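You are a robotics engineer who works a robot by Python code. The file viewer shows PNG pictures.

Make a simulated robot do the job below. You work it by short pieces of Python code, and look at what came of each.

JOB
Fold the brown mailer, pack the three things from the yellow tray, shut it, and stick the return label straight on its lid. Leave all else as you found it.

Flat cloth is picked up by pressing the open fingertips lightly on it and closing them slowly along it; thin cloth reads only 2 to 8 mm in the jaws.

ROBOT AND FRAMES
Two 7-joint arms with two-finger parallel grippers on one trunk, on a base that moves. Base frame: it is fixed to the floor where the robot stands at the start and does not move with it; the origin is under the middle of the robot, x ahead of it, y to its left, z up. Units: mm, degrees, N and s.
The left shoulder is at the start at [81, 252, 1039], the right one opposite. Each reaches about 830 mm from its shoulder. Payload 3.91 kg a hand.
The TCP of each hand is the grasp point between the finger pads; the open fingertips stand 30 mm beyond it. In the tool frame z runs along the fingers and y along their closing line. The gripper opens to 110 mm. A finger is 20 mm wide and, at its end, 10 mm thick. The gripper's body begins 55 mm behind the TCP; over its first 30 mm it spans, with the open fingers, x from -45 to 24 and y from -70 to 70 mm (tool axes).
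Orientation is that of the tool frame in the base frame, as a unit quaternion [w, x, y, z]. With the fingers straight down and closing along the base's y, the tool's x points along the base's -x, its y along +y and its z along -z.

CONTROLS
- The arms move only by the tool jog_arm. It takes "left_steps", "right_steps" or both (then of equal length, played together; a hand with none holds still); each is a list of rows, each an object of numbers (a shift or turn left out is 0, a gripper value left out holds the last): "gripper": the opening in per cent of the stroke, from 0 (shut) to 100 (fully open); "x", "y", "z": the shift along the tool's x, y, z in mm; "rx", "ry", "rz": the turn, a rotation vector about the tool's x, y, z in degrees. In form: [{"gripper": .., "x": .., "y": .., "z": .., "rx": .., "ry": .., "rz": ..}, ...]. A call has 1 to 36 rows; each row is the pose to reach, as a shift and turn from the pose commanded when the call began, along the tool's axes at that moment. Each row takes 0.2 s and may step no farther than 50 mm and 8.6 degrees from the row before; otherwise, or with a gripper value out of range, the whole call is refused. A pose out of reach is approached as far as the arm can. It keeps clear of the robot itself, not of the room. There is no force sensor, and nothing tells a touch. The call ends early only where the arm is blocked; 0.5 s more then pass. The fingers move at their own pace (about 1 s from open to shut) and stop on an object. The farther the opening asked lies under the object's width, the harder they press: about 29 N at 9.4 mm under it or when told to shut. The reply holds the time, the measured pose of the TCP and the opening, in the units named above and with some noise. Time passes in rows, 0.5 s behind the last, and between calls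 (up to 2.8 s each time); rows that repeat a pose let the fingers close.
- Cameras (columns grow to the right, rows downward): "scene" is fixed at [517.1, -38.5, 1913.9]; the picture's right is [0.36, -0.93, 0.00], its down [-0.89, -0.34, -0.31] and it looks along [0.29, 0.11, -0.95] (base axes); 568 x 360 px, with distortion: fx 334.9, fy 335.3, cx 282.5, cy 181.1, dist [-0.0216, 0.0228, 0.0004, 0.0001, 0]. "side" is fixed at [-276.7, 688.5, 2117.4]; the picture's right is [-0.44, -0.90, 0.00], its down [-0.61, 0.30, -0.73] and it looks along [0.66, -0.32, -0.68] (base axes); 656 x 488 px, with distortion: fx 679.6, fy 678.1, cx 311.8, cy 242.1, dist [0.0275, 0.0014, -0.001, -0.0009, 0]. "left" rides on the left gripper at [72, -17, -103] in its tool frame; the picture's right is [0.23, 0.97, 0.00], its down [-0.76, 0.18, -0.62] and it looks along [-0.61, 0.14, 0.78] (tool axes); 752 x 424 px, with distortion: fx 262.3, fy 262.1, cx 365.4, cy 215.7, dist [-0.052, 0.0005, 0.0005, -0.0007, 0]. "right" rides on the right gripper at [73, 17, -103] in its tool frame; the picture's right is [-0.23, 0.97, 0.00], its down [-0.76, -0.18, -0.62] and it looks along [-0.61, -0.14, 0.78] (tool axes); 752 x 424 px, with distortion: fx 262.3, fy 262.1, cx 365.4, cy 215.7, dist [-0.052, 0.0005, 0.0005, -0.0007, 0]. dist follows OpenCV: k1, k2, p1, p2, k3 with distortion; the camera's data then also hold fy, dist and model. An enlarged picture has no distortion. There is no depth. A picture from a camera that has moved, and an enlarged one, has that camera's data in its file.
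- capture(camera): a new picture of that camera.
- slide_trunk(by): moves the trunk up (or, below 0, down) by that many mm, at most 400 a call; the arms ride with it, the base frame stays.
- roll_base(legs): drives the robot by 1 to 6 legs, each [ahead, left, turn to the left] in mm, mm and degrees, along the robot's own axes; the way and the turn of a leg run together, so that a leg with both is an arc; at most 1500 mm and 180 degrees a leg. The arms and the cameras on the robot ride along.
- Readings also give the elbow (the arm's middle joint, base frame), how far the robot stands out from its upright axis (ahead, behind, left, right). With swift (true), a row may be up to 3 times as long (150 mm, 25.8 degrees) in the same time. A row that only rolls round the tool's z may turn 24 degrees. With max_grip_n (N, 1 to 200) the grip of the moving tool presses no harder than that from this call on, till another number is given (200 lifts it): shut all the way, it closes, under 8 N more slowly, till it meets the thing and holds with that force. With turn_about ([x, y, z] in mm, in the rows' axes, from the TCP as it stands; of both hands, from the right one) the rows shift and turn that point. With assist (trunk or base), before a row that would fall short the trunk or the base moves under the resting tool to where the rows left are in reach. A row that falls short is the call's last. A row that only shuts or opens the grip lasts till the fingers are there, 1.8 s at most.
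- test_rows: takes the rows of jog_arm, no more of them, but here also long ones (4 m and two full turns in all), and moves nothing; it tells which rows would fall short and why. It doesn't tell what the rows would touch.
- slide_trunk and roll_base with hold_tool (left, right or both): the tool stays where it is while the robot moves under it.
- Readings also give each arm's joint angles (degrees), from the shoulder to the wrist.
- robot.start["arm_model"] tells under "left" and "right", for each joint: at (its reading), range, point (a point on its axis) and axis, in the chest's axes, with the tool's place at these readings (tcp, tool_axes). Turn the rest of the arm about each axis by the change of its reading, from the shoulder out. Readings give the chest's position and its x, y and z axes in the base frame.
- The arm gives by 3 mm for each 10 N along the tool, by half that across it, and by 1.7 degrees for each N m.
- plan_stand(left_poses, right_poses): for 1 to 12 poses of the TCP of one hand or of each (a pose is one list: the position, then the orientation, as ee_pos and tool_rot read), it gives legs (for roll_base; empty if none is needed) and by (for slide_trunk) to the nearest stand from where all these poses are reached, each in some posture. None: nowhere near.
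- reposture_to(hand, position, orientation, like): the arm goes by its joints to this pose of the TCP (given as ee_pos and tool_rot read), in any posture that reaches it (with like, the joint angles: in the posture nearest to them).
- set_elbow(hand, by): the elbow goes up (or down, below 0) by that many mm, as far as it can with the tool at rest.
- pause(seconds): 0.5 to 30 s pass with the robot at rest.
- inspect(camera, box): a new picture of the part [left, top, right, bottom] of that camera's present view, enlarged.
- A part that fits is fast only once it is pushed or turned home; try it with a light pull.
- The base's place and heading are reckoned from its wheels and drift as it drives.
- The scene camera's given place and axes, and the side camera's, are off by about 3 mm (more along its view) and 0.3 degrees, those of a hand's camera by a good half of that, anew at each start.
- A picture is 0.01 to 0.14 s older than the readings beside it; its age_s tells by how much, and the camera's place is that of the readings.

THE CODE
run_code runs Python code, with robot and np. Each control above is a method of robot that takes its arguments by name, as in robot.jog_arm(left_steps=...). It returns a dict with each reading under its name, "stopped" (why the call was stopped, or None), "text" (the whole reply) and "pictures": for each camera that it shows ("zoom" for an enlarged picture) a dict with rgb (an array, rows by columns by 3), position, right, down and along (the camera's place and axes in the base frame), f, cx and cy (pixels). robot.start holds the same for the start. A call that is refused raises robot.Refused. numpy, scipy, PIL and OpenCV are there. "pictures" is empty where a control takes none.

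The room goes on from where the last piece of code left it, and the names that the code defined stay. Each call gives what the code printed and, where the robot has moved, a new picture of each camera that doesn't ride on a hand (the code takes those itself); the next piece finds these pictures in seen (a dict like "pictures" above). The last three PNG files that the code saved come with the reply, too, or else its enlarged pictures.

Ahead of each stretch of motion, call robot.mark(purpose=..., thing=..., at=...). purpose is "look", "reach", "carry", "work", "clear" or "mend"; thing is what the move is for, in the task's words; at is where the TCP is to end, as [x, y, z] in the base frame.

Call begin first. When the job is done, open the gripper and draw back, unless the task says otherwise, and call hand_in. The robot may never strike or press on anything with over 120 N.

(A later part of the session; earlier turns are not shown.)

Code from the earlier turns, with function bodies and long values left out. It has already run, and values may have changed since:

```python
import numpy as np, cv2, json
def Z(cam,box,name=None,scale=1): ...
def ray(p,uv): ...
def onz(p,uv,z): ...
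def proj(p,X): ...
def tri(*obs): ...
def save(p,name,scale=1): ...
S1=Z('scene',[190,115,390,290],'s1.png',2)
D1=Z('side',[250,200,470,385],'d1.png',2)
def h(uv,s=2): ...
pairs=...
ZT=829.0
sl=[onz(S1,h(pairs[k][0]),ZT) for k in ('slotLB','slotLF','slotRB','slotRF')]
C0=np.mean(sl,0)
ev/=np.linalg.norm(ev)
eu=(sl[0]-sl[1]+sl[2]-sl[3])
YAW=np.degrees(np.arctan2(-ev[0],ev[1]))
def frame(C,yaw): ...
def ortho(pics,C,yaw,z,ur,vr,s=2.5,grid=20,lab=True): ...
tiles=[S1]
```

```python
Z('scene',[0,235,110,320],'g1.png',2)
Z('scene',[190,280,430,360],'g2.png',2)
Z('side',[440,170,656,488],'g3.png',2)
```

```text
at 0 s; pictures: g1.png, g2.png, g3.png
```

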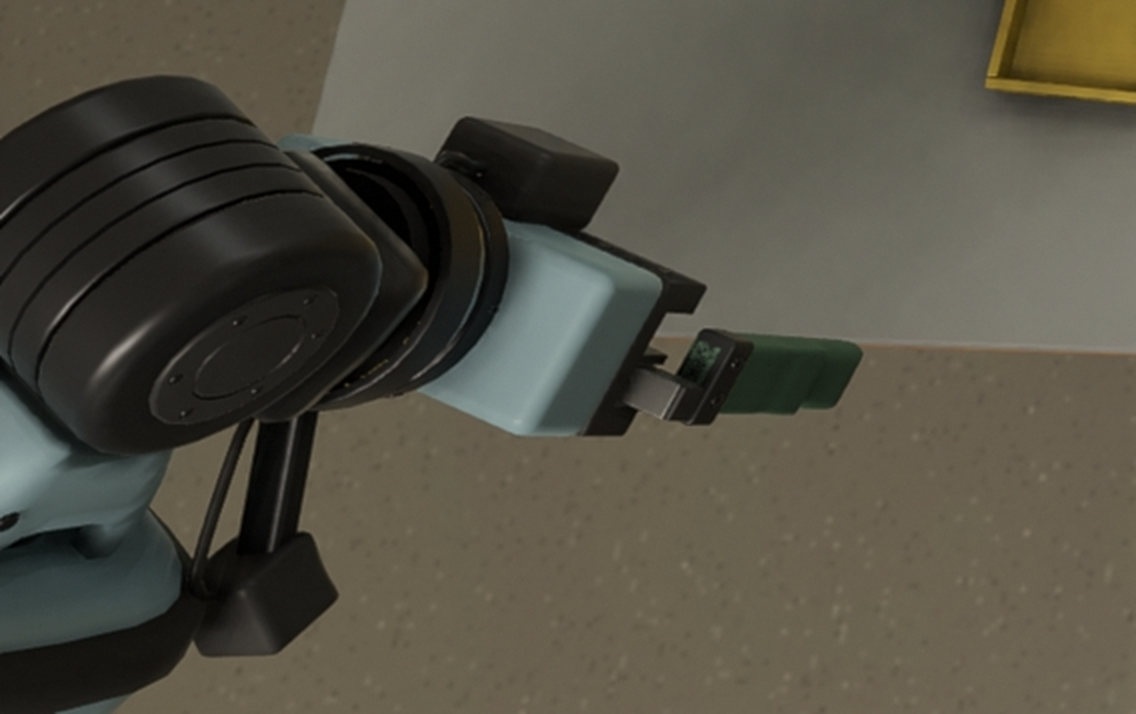

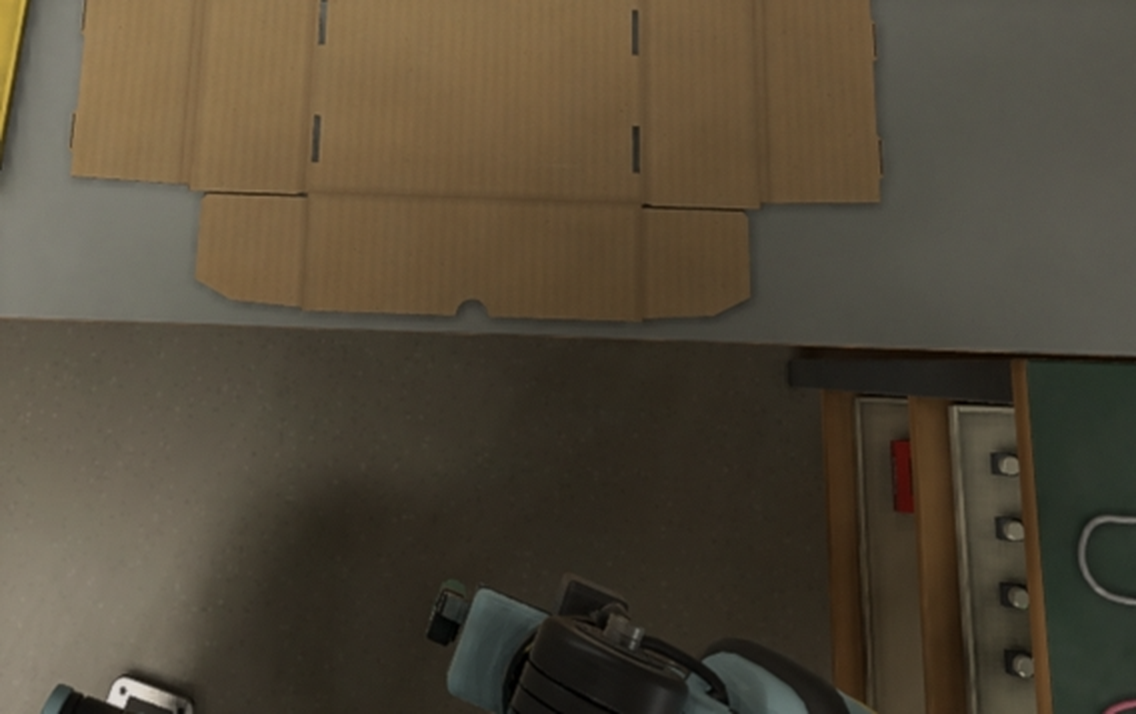

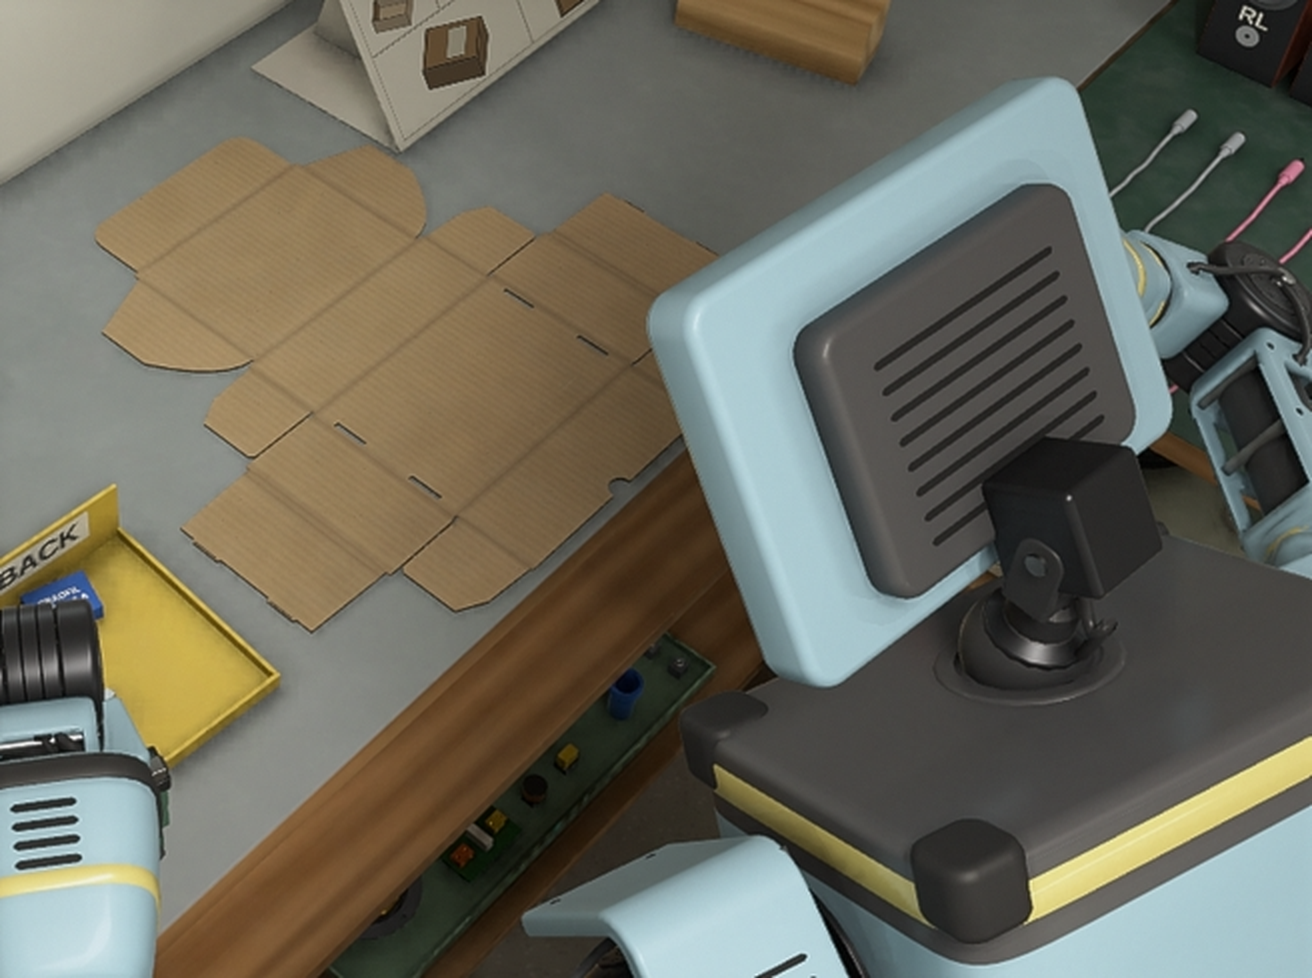

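```python
from scipy.spatial.transform import Rotation as Rot
def q2R(q): return Rot.from_quat([q[1],q[2],q[3],q[0]]).as_matrix()
def R2q(R):
    q=Rot.from_matrix(R).as_quat(); return [q[3],q[0],q[1],q[2]]
st=robot.start
def toolcam(p,st,hand):
    R=q2R(st[hand+'_tool_rot']); t=np.array(st[hand+'_ee_pos'])
    q=dict(p); q['position']=R.T@(p['position']-t)
    for k in('right','down','along'): q[k]=R.T@p[k]
    return q
p=Z('left',[150,115,290,235]); pt=toolcam(p,st,'left')
print(pt['position'])
im=cv2.resize(p['rgb'],None,fx=2,fy=2,interpolation=cv2.INTER_CUBIC)
def dl(im,p,A,B,c,s=2):
    a=(proj(p,A)+.5)*s-.5;b=(proj(p,B)+.5)*s-.5; cv2.line(im,tuple(np.int32(np.round(a))),tuple(np.int32(np.round(b))),c,1,cv2.LINE_AA)
for z in range(-50,31,10):
    dl(im,pt,[10,-55,z],[10,-75,z],(255,255,0)); 
for y in (-55,-60,-65,-70,-75): dl(im,pt,[10,y,-55],[10,y,30],(255,0,0))
dl(im,pt,[-10,-55,-55],[-10,-55,30],(0,255,255));dl(im,pt,[10,-55,30],[-10,-55,30],(0,255,255))
save(im,'f1.png'); save(p,'f0.png',2)
p=Z('left',[420,160,560,290]); save(p,'f2.png',2)
```

```text
[  72.3  -17.3 -104.3]
at 0 s; pictures: f1.png, f0.png, f2.png
```

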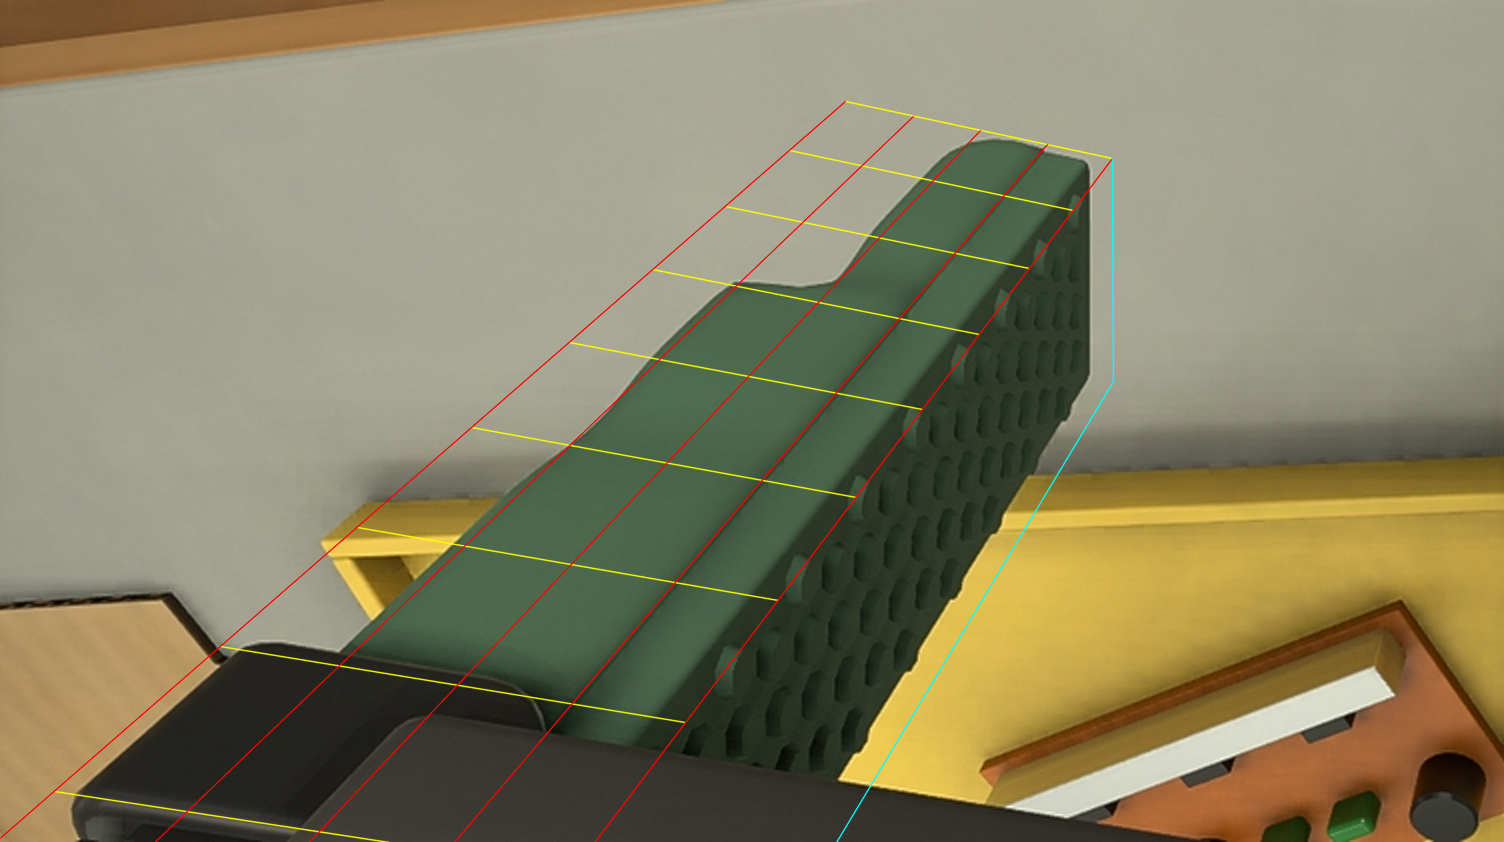

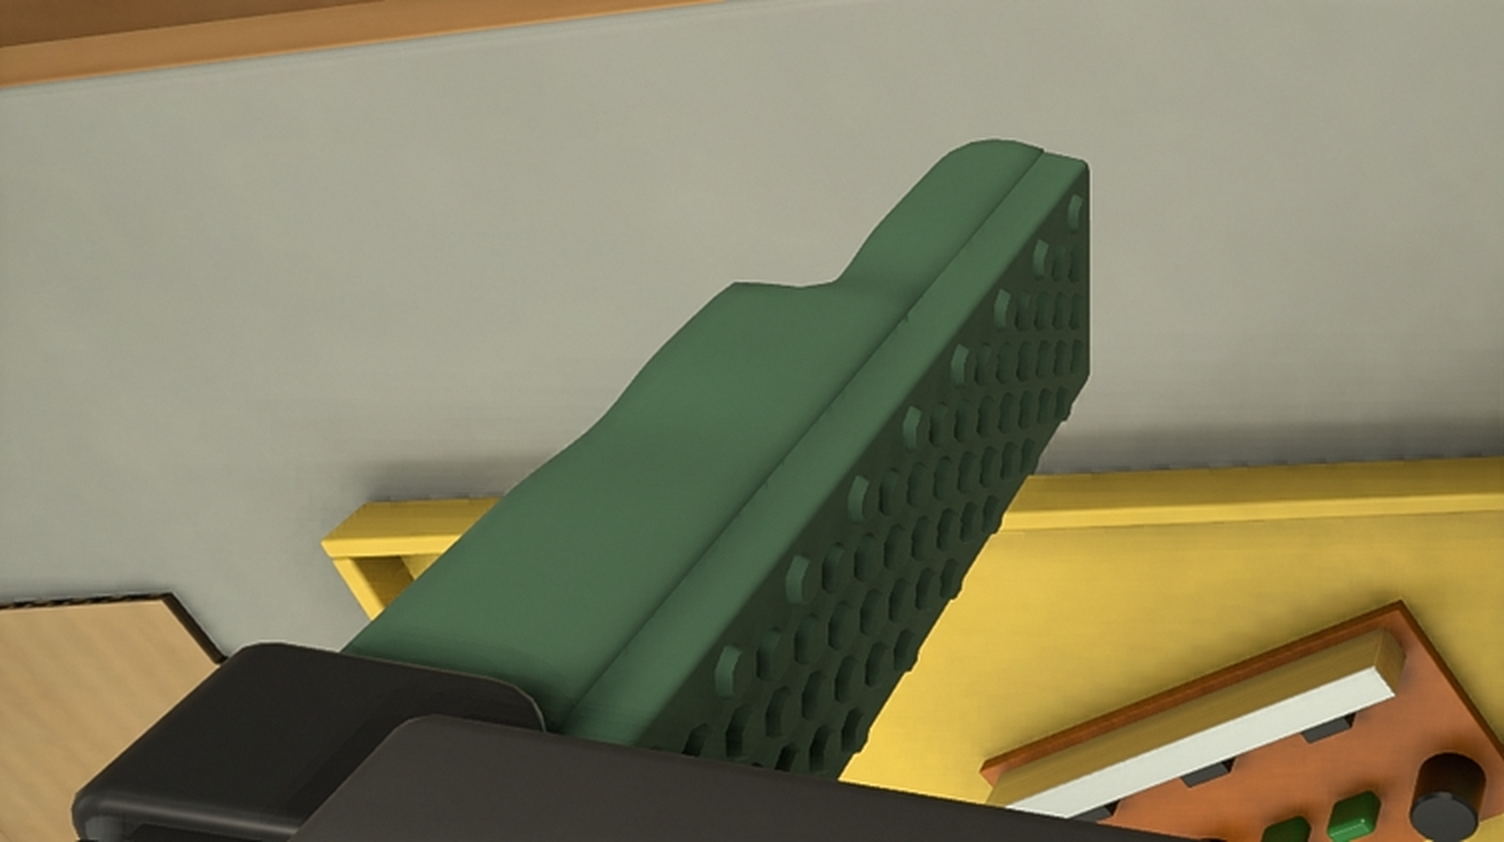

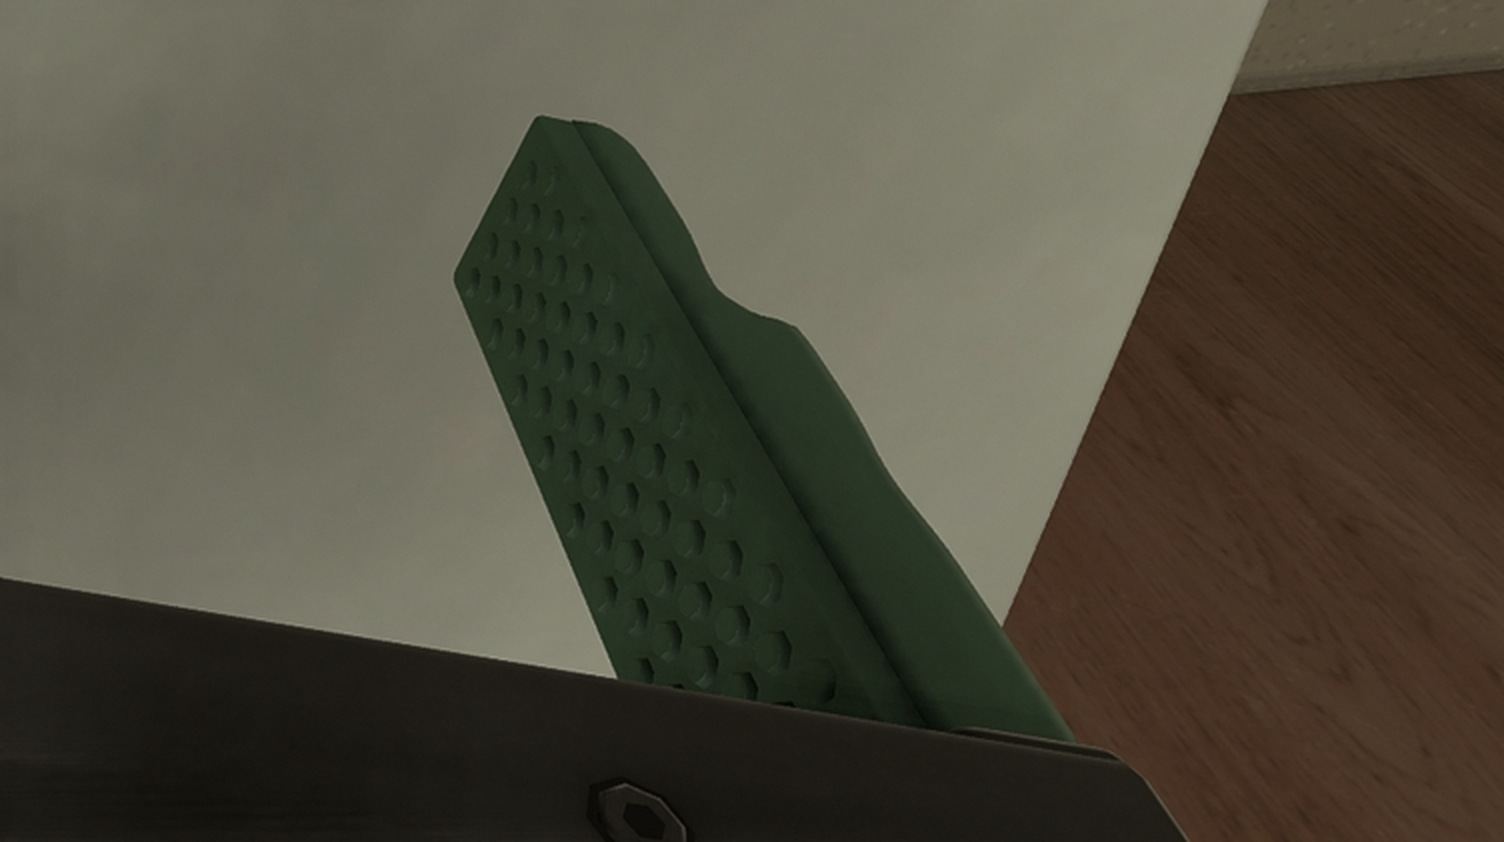

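```python
AM=robot.start['arm_model']
def fk(hand,q,full=False):
    m=AM[hand]; R=np.eye(3); t=np.zeros(3); pts=[];axs=[]
    for i in range(7):
        a=np.array(m['axis'][i]);a=a/np.linalg.norm(a); p=np.array(m['point'][i])
        pts.append(R@p+t); axs.append(R@a)
        Ri=Rot.from_rotvec(a*np.radians(q[i]-m['at'][i])).as_matrix()
        t=R@(p-Ri@p)+t; R=R@Ri
    P=R@np.array(m['tcp'])+t; O=R@np.array(m['tool_axes']).T
    return (P,O,np.array(pts),np.array(axs)) if full else (P,O)
ch=np.array(st['chest position']); CA=np.array(st['chest axes']).T
for hand in('left','right'):
    P,O,pts,axs=fk(hand,st[hand+'_joint angles'],True); print(ch+CA@P, (ch+pts@CA.T))
CB,RB=frame(C0+np.array([-1*np.cos(np.radians(YAW)),-1*np.sin(np.radians(YAW)),0]),YAW)
def W(p): return CB+RB@np.array(p,float)
def Bx(P): return RB.T@(np.array(P,float)-CB)
def ori(z,y):
    z=np.array(z,float);z/=np.linalg.norm(z); y=np.array(y,float); y=y-z*(y@z); y/=np.linalg.norm(y)
    return np.c_[np.cross(y,z),y,z]
def pose(p,O): return list(map(float,W(p)))+list(map(float,R2q(RB@O)))
Od=ori([0,0,-1],[0,1,0])
r=robot.plan_stand(left_poses=[pose([0,0,35],Od),pose([115,190,35],Od),pose([0,285,35],Od),pose([-160,0,35],Od),pose([80,490,40],Od)],right_poses=[pose([0,0,35],Od),pose([115,-190,35],Od),pose([0,-285,35],Od),pose([-160,0,35],Od)])
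print(r['text']); print(Bx([0,0,0]))
```

```text
[353.6 508.  994.5] [[  80.   183.1 1037.6]
 [  80.   253.1 1037.6]
 [  64.1  348.1 1064.2]
 [  56.1  572.2 1133.8]
 [ 156.3  570.1 1157. ]
 [ 353.7  507.6 1184.5]
 [ 353.7  507.8 1129.5]]
[ 402.7 -153.2  960. ] [[  80.  -180.9 1037.6]
 [  80.  -250.9 1037.6]
 [ 159.5 -310.1 1026.7]
 [ 362.6 -427.7 1014.4]
 [ 395.5 -342.1 1060.9]
 [ 402.9 -153.4 1150. ]
 [ 402.9 -153.3 1095. ]]
legs: [[225.0, -75.0, 0.0], [0.0, 0.0, 15.0]]
by: 0.0
[-661.8  226.2 -829. ]
at 0 s; pictures: scene, side
```

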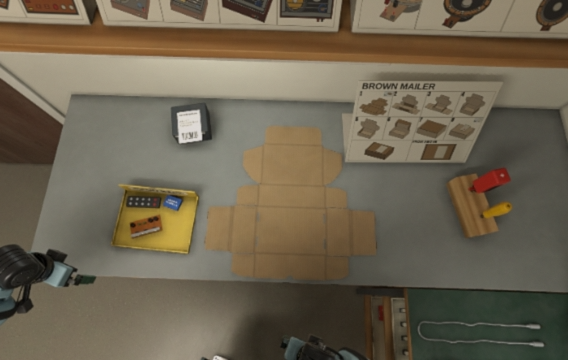

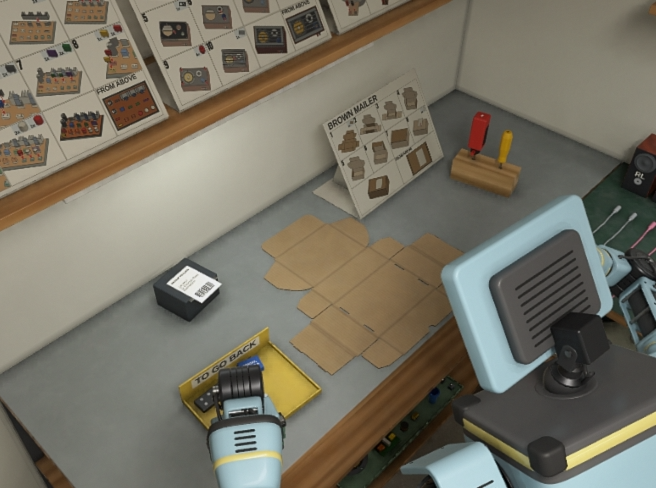

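```python
sc=robot.start['pictures']['scene']; sd=robot.start['pictures']['side']
for z in (0,150,300,500,800,1200):
    print(z,onz(sc,(219,354),z),Bx(onz(sc,(219,354),z)))
for X in ([0,0,300],[300,0,300],[300,250,300],[300,-250,300],[200,0,100]): print(X,proj(sc,X),proj(sd,X))
Z('scene',[170,325,280,360],'g1.png',2)
Z('side',[280,330,520,488],'g2.png',2)
Z('right',[150,0,650,200],'g3.png',2)
```

```text
0 [104.1 154.5   0. ] [-512.9  338.1 -829. ]
150 [136.5 139.3 150. ] [-487.3  313.2 -679. ]
300 [168.9 124.2 300. ] [-461.6  288.4 -529. ]
500 [212. 104. 500.] [-427.4  255.2 -329. ]
800 [276.8  73.8 800. ] [-376.1  205.5  -29. ]
1200 [ 363.1   33.5 1200. ] [-307.8  139.2  371. ]
[0, 0, 300] [229.5 407.8] [519.  639.7]
[300, 0, 300] [256.8 334.5] [446.8 527.3]
[300, 250, 300] [205.5 312.8] [365.9 569.7]
[300, -250, 300] [310.1 357. ] [521.  488.7]
[200, 0, 100] [252.1 350. ] [457.9 591.6]
at 0 s; pictures: g1.png, g2.png, g3.png
```

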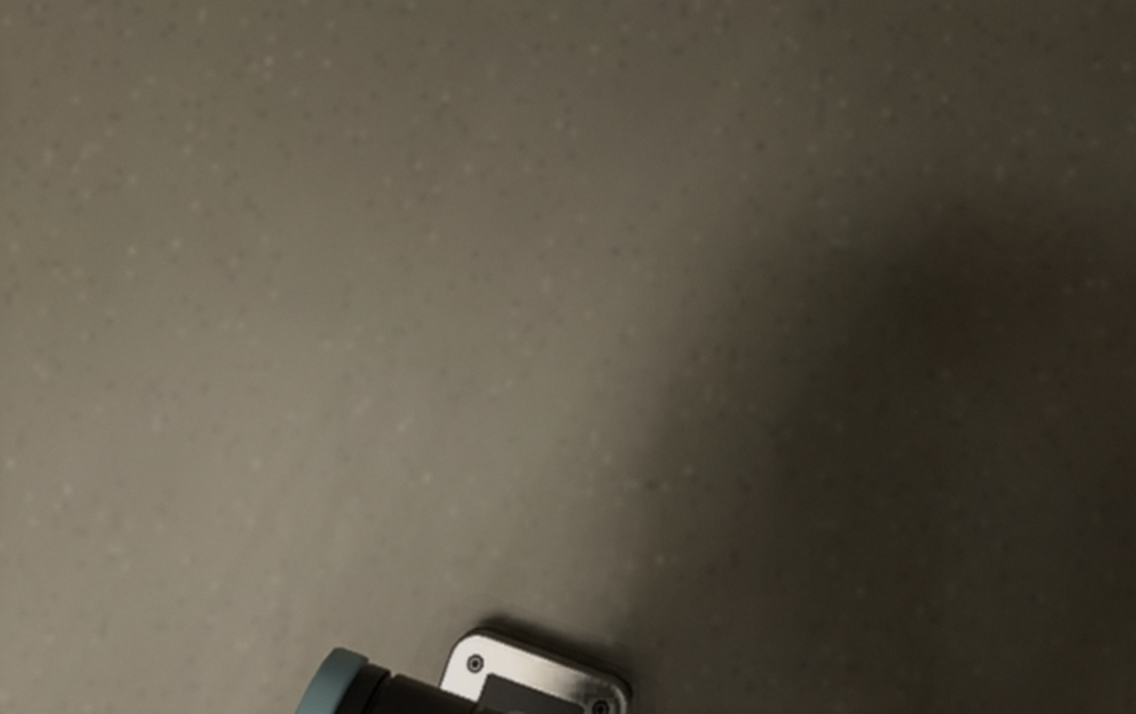

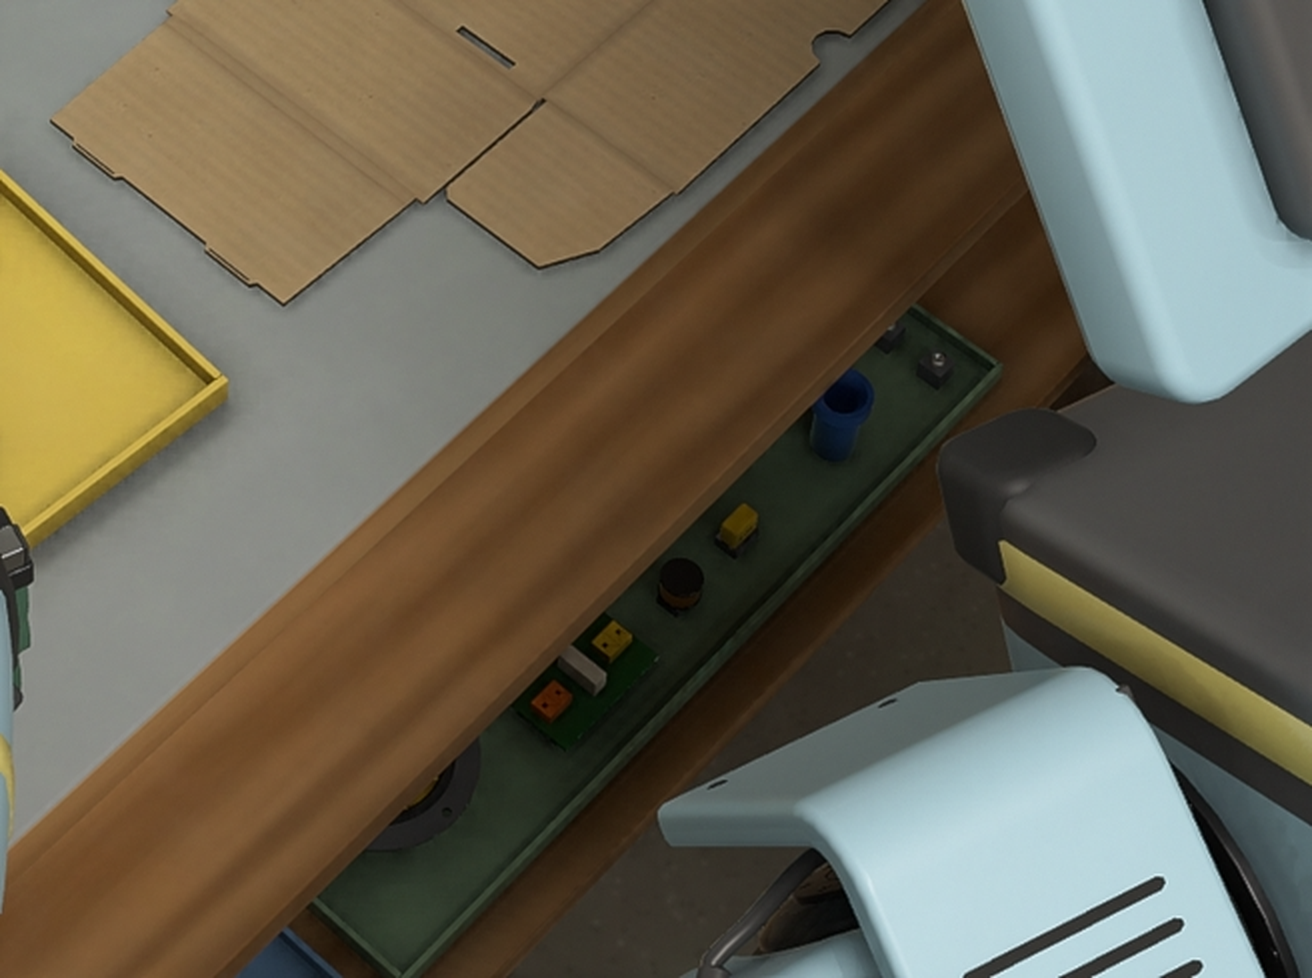

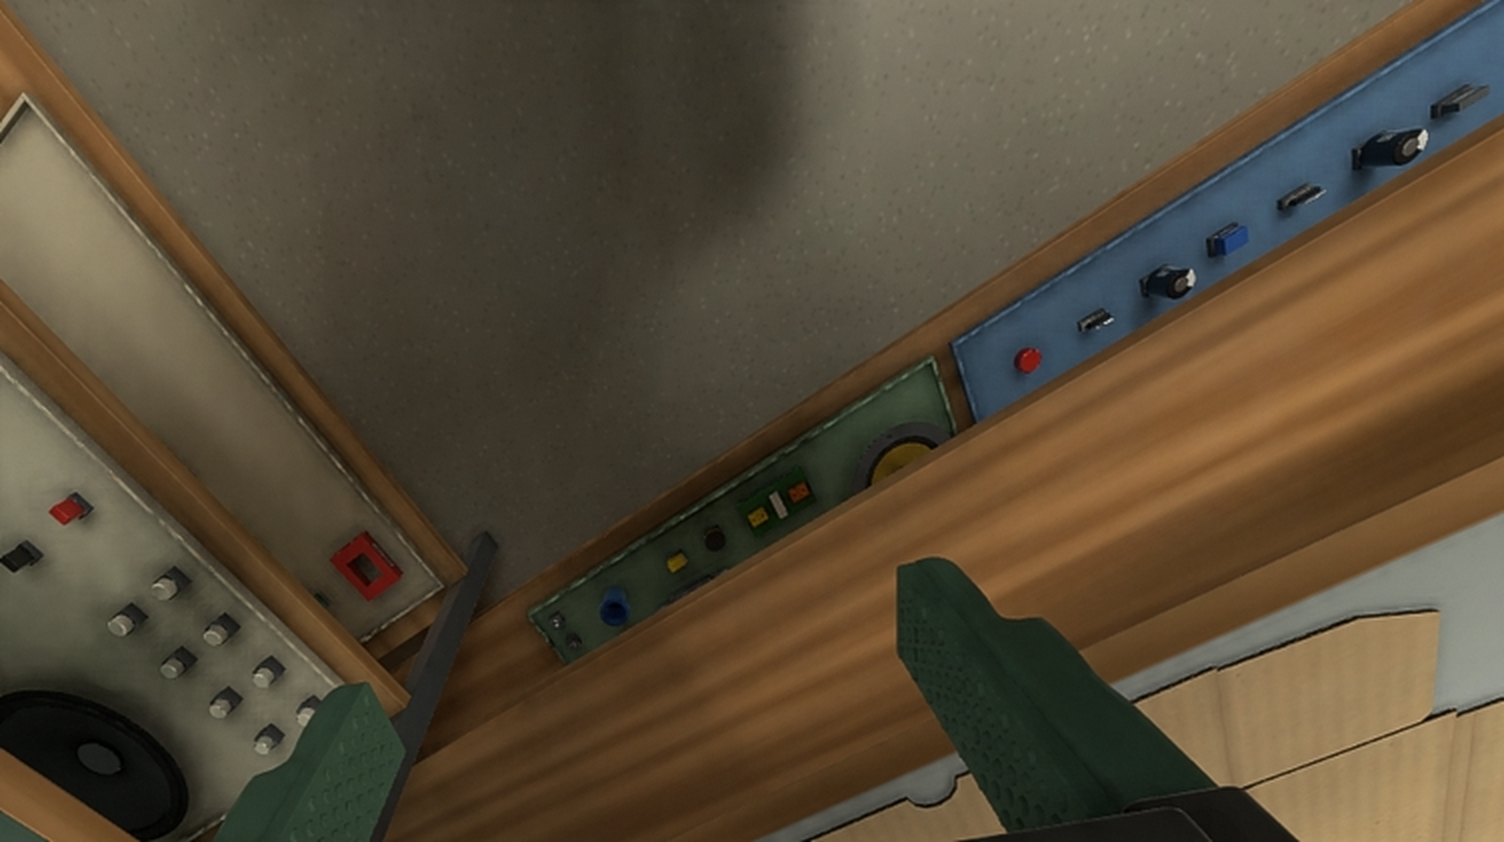

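```python
def onplane(p,uv,n,d):
    r=ray(p,uv)[0]; n=np.array(n,float); t=(d-n@p['position'])/(n@r); return p['position']+t*r
for nm,uv in {'head top mid':(512,233),'head bot mid':(550,355),'neck':(572,383),'headTL':(447,272),'headTR':(578,197)}.items():
    print(nm,onplane(sd,uv,[0,1,0],0),onplane(sd,uv,[0,1,0],110),onplane(sd,uv,[0,1,0],-110))
from scipy.optimize import least_squares
def ik(hand,P,O,q0,wq=0.02,margin=3):
    m=AM[hand]; lo=np.array(m['range'])[:,0]+margin; hi=np.array(m['range'])[:,1]-margin
    q=np.clip(np.array(q0,float),lo,hi); mid=(lo+hi)/2; half=(hi-lo)/2
    for it in range(150):
        p,o,pts,axs=fk(hand,q,True)
        e=np.r_[P-p,200*Rot.from_matrix(O@o.T).as_rotvec()]
        J=np.vstack([np.cross(axs,p-pts).T,200*axs.T])
        s=(q-mid)/half
        w=1/(1+ 8*np.abs(s)**8)
        Jw=J*w; Jp=Jw.T@np.linalg.inv(J@Jw.T+np.eye(6)*30)
        n=np.linalg.norm(e); 
        if n>60: e=e*60/n
        dq=Jp@e+(np.eye(7)-Jp@J)@(-wq*s**5*(1 if it<100 else 0))
        q=np.clip(q+np.degrees(dq),lo,hi)
        if n<0.1 and it>25: break
    return q,n,pts
def solve(hand,p,O,chest,q0=None):
    cp,cR=chest
    q0=st[hand+'_joint angles'] if q0 is None else q0
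    q,n,pts=ik(hand,cR.T@(np.array(p,float)-cp),cR.T@O,q0)
    return q,n,cp+pts@cR.T
def Ry(d): return Rot.from_euler('y',d,degrees=True).as_matrix()
def Rx(d): return Rot.from_euler('x',d,degrees=True).as_matrix()
def Rz(d): return Rot.from_euler('z',d,degrees=True).as_matrix()
tests={'R front':('right',[-105,-20,30],ori([0,0,-1],[-1,0,0])),
'R front2':('right',[-105,-20,30],ori([0,0,-1],[1,0,0])),
'R side':('right',[0,-225,30],ori([0,0,-1],[0,1,0])),
'R ear':('right',[110,-135,30],ori([0,0,-1],[0,1,0])),
'R earend':('right',[70,-160,65],ori([0,1,-.4],[1,0,0])),
'R earend2':('right',[70,-160,65],ori([0,1,-.4],[-1,0,0])),
'L side':('left',[0,225,30],ori([0,0,-1],[0,1,0])),
'L ear':('left',[110,135,30],ori([0,0,-1],[0,1,0])),
'L pin':('left',[20,40,25],ori([.3,-.7,-.7],[0,1,0])),
'L tray':('left',[80,490,35],ori([0,0,-1],[1,0,0])),
'L tray2':('left',[80,490,35],ori([0,0,-1],[-1,0,0])),
'L label':('left',[270,360,75],ori([1,.1,-.2],[0,0,1])),
'L label2':('left',[270,360,75],ori([1,.1,-.2],[0,0,-1])),}
for nm,chest in {'bow':(np.array([-520+63,40,220]),Ry(33.6)),'up':(np.array([-480+20,40,340]),Ry(18))}.items():
    print(nm)
    for k,(hd,p,O) in tests.items():
        q,n,pts=solve(hd,p,O,chest); print(' ',k,q,round(n,1),'elbow',pts[3])
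```

```text
head top mid [ 348.     0.  1333.8] [ 248.2  110.  1459. ] [ 447.8 -110.  1208.6]
head bot mid [ 194.8    0.  1174.1] [ 119.4  110.  1324.8] [ 270.1 -110.  1023.4]
neck [ 137.2    0.  1165.5] [  71.1  110.  1317.6] [ 203.3 -110.  1013.4]
headTL [ 489.3    0.  1109.3] [ 366.9  110.  1270.4] [ 611.7 -110.   948.3]
headTR [ 245.7    0.  1487.9] [ 162.2  110.  1588.5] [ 329.2 -110.  1387.4]
bow
  R front [118.2  25.  -82.3 116.9  88.1 -97.    1.5] 0.0 elbow [-127.2 -325.6  181.9]
  R front2 [ 101.3   20.3  -64.3  117.    77.8 -112.   169. ] 37.7 elbow [-138.  -302.1   98.8]
  R side [113.5  50.2 -74.7 104.3  85.5 -98.8  52.9] 0.0 elbow [-207.4 -449.1  174.3]
  R ear [117.2  25.2 -76.5  71.1  80.9 -98.2  44.5] 0.0 elbow [-128.  -327.4  179.9]
  R earend [ 80.2  34.3 -24.4  79.6 109.4 -85.9 116.8] 0.0 elbow [-216.9 -389.3   34.8]
  R earend2 [ 78.7  31.3 -19.4  79.6 105.4 -89.3 -62.2] 0.0 elbow [-215.2 -376.    24.3]
  L side [-39.4 141.9  69.4 103.1 101.  -77.6  61.4] 0.0 elbow [-170.3  475.1  281.3]
  L ear [-55.2 144.   90.   73.8  90.9 -90.6  54.9] 173.2 elbow [-153.5  463.3  214.8]
  L pin [-62.3 144.   87.7 107.6  75.6 -39.2  68.6] 17.8 elbow [-155.1  463.3  178.5]
  L tray [-31.1 131.1  47.8  70.7 113.6 -75.3 -77.5] 0.0 elbow [-218.9  528.1  291.8]
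  L tray2 [-28.7 132.6  42.7  70.7 117.1 -73.1 101.5] 0.0 elbow [-217.2  522.7  301.7]
  L label [-48.2 141.6  58.3  77.8   1.4 -40.5  24.5] 0.0 elbow [-164.1  478.5  233.2]
  L label2 [-63.  136.8  96.1  79.8   1.3 -42.6 169. ] 101.5 elbow [-178.6  498.   181.9]
up
  R front [ 84.9  24.9 -85.2 113.1  68.8 -93.3  -3.3] 0.0 elbow [-151.1 -325.2  211.9]
  R front2 [  68.5   21.2  -67.1  113.1   57.4 -108.3  169. ] 0.0 elbow [-186.5 -306.5  139. ]
  R side [ 77.2  47.3 -67.7 100.6  69.8 -92.4  48.8] 0.0 elbow [-223.8 -437.5  216.9]
  R ear [ 85.7  22.4 -69.8  66.7  66.7 -91.7  40.3] 0.0 elbow [-142.5 -312.6  222.1]
  R earend [ 56.9  30.8 -26.6  68.9 107.  -83.2 100. ] 0.0 elbow [-236.4 -371.   122.7]
  R earend2 [ 56.4  30.  -24.8  68.9 105.5 -84.2 -79.7] 0.0 elbow [-236.8 -367.2  119.6]
  L side [ 78.4  36.7 -69.4  99.3  67.2 -95.4  57.3] 0.0 elbow [-189.5  468.   201.8]
  L ear [-63.  144.   65.7  73.5  99.8 -66.8  54.6] 209.2 elbow [-157.2  465.4  366.3]
  L pin [ 52.9  20.4 -47.2  99.2  53.7 -61.9  39.9] 0.0 elbow [-241.3  387.3   83.4]
  L tray [ 73.1  46.1 -45.9  66.6  61.6 -95.4 -80.1] 0.0 elbow [-227.1  516.6  209.5]
  L tray2 [ 84.6  51.  -69.1  66.7  75.8 -86.4 103.5] 0.0 elbow [-224.5  532.9  251.7]
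  L label [ 64.1  28.8 -46.2  64.9 -20.2 -28.8 -18. ] 0.0 elbow [-208.8  433.4  139.4]
  L label2 [ 55.2  14.8 -15.4  64.9 -11.9 -23.7 123.3] 0.0 elbow [-222.2  369.6   93.4]
at 0 s; pictures: none, as the robot has not moved
```

```python
S=dict(robot.start)
def upd(r,show=True):
    global S
    for k,v in r.items():
        if k not in('pictures','text'): S[k]=v
    if r.get('stopped'): print('STOPPED:',r['stopped'])
    return r
robot.mark(purpose='reach',thing='brown mailer',at=[402,-154,1092])
r=upd(robot.slide_trunk(by=130)); print(r['text'])
```

```text
time_s: 2.2
left_ee_pos: [355.0, 506.7, 1123.4]
left_tool_rot: [-0.001, 0.0, 1.0, -0.001]
left_opening: 110.0
left_joint angles: [40.6, 103.6, -1.8, 109.4, 107.8, -100.2, 18.7]
left_elbow: [61.3, 576.7, 1251.0]
right_ee_pos: [404.1, -154.7, 1089.1]
right_tool_rot: [-0.001, -0.001, 1.0, 0.0]
right_opening: 109.9
right_joint angles: [106.0, 35.6, -60.2, 118.6, 97.2, -115.2, 83.0]
right_elbow: [341.4, -426.5, 1146.8]
trunk travel left (down, up): [-430.0, 84.0]
robot x, y, heading: [0.3, -2.6, 0.1]
stands out: [453.0, 280.0, 646.0, 500.0]
chest position: [36.9, 0.2, 1177.1]
chest axes: [[0.9167, 0.0, -0.3997], [0.0, 1.0, -0.0001], [0.3997, 0.0, 0.9167]]
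at 2 s; pictures: scene, side
```

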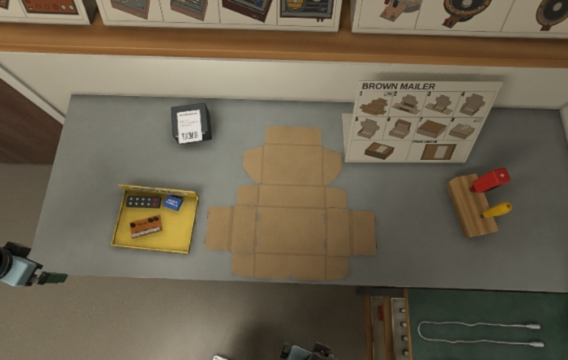

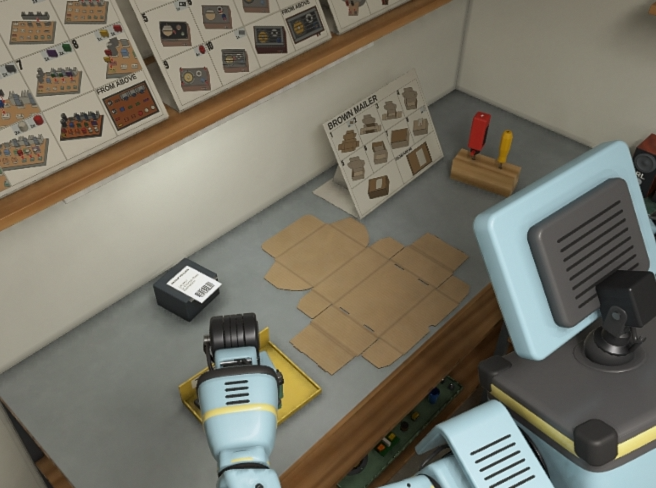

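```python
tgt=W([-475,20,0])[:2]; x,y,hd=S['robot x, y, heading']
d=Rz(-hd)[:2,:2]@(tgt-np.array([x,y])); th=np.radians(YAW-hd)
al=Rz(-np.degrees(th)/2)[:2,:2]@d*(th/2/np.sin(th/2)); print(tgt,al)
robot.mark(purpose='reach',thing='brown mailer',at=list(map(float,W([-70,-135,260]))))
r=upd(robot.roll_base(legs=[[float(al[0]),float(al[1]),float(np.degrees(th))]])); print(r['text'])
print(Bx(S['robot x, y, heading'][:2]+[0]))
```

```text
[ 243.9 -133.8] [ 219.4 -170.7]
time_s: 4.2
left_ee_pos: [404.5, 462.6, 1125.5]
left_tool_rot: [-0.002, -0.176, 0.984, 0.0]
left_opening: 110.0
left_joint angles: [41.0, 103.6, -2.0, 109.4, 107.8, -100.3, 18.6]
left_elbow: [104.9, 424.7, 1252.7]
right_ee_pos: [680.7, -140.3, 1090.6]
right_tool_rot: [-0.001, -0.177, 0.984, 0.0]
right_opening: 109.9
right_joint angles: [106.1, 35.6, -60.1, 118.6, 97.4, -115.3, 83.0]
right_elbow: [715.9, -413.9, 1148.4]
trunk travel left (down, up): [-429.0, 85.0]
robot x, y, heading: [247.5, -135.0, 20.2]
stands out: [454.0, 280.0, 644.0, 501.0]
chest position: [283.7, -123.4, 1176.7]
chest axes: [[0.8589, 0.3189, -0.4007], [-0.3476, 0.9376, 0.0013], [0.3762, 0.1382, 0.9162]]
[-472.    17.7 -829. ]
at 4 s; pictures: scene, side
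```

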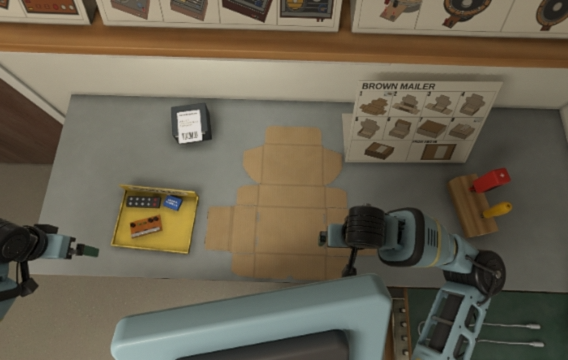

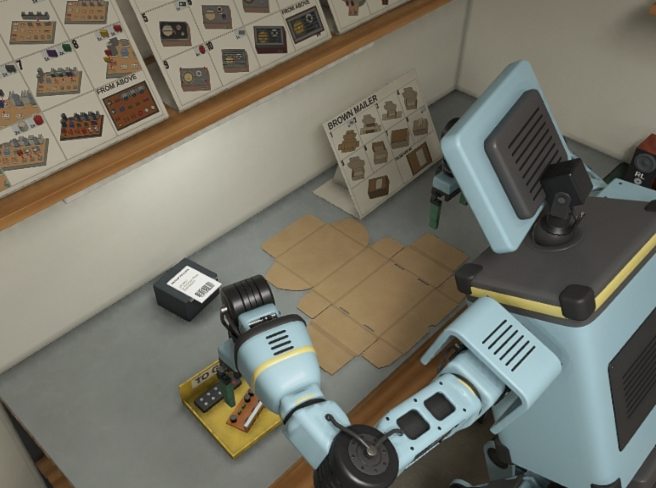

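```python
R1=robot.capture(camera='right')['pictures']['right']; L1=robot.capture(camera='left')['pictures']['left']
save(R1,'r.png',1.5); save(L1,'l.png',1.5)
save(ortho([R1],CB,YAW,ZT,(-190,200),(-320,320),2),'o.png')
```

```text
at 4 s; pictures: r.png, l.png, o.png
```

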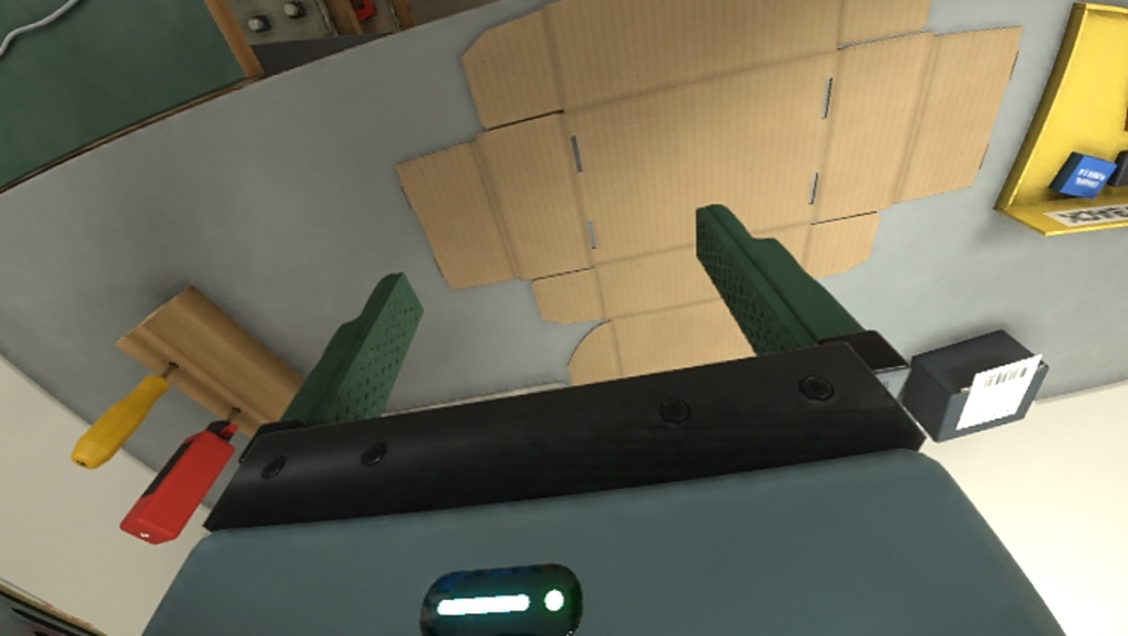

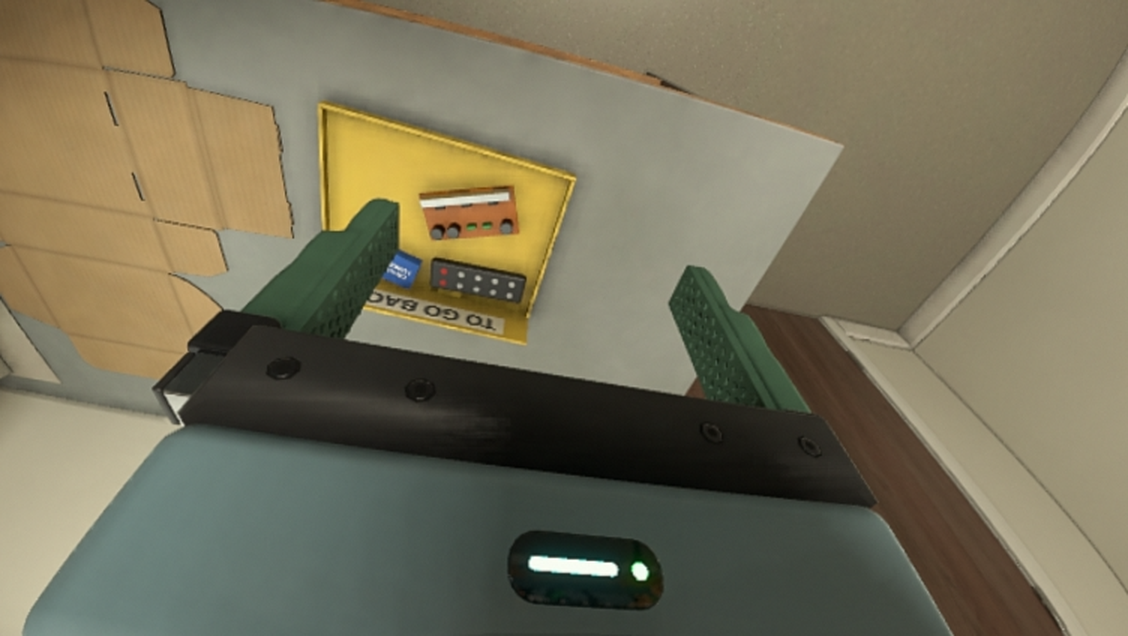

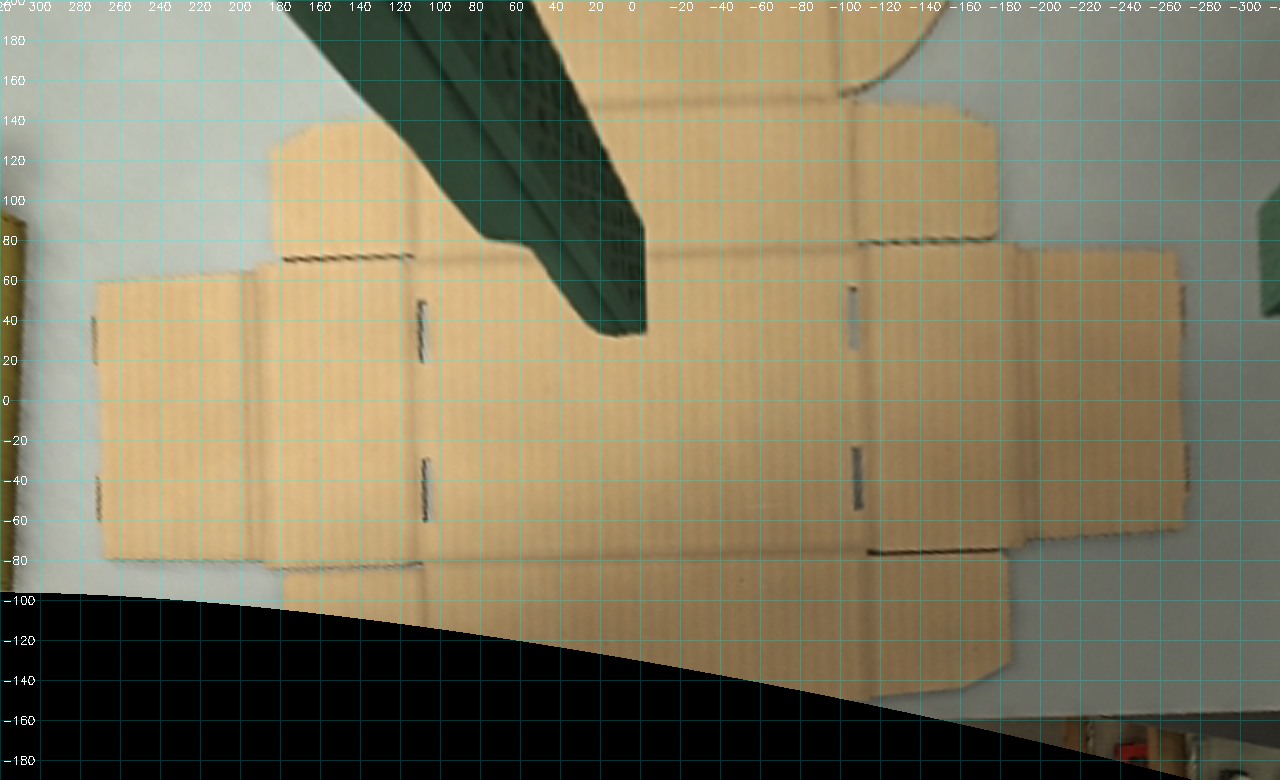

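```python
def zoom_at(cam,X,half=20,base=None):
    p=base if base is not None else robot.capture(camera=cam)['pictures'][cam]
    H,Wd=p['rgb'].shape[:2]; c=proj(p,X); hx=half*Wd/H
    x0=float(np.clip(c[0]-hx,0,Wd-2*hx)); y0=float(np.clip(c[1]-half,0,H-2*half))
    return Z(cam,[int(x0),int(y0),int(x0+2*hx),int(y0+2*half)])
sc=robot.capture(camera='scene')['pictures']['scene']; sd=robot.capture(camera='side')['pictures']['side']
slots=[(41,109),(-41,109),(41,-109),(-41,-109)]
obs={}; rows=[]
for cam,base,idx in(('right',R1,[0,1,2,3]),('left',L1,[0,1]),('side',sd,[0,1,2,3])):
    row=[]
    for i in idx:
        u,v=slots[i]; p=zoom_at(cam,W([u,v,0]),35,base); obs[cam,i]=p
        row.append(ortho([p],CB,YAW,824,(u-30,u+30),(v-20,v+20),7,10))
    while len(row)<4: row.append(np.zeros_like(row[0]))
    rows.append(np.hstack(row))
save(np.vstack(rows),'o.png')
save(np.hstack([ortho(tiles,CB,YAW,824,(u-30,u+30),(v-20,v+20),7,10) for u,v in slots]),'o2.png')
```

```text
at 4 s; pictures: o.png, o2.png
```

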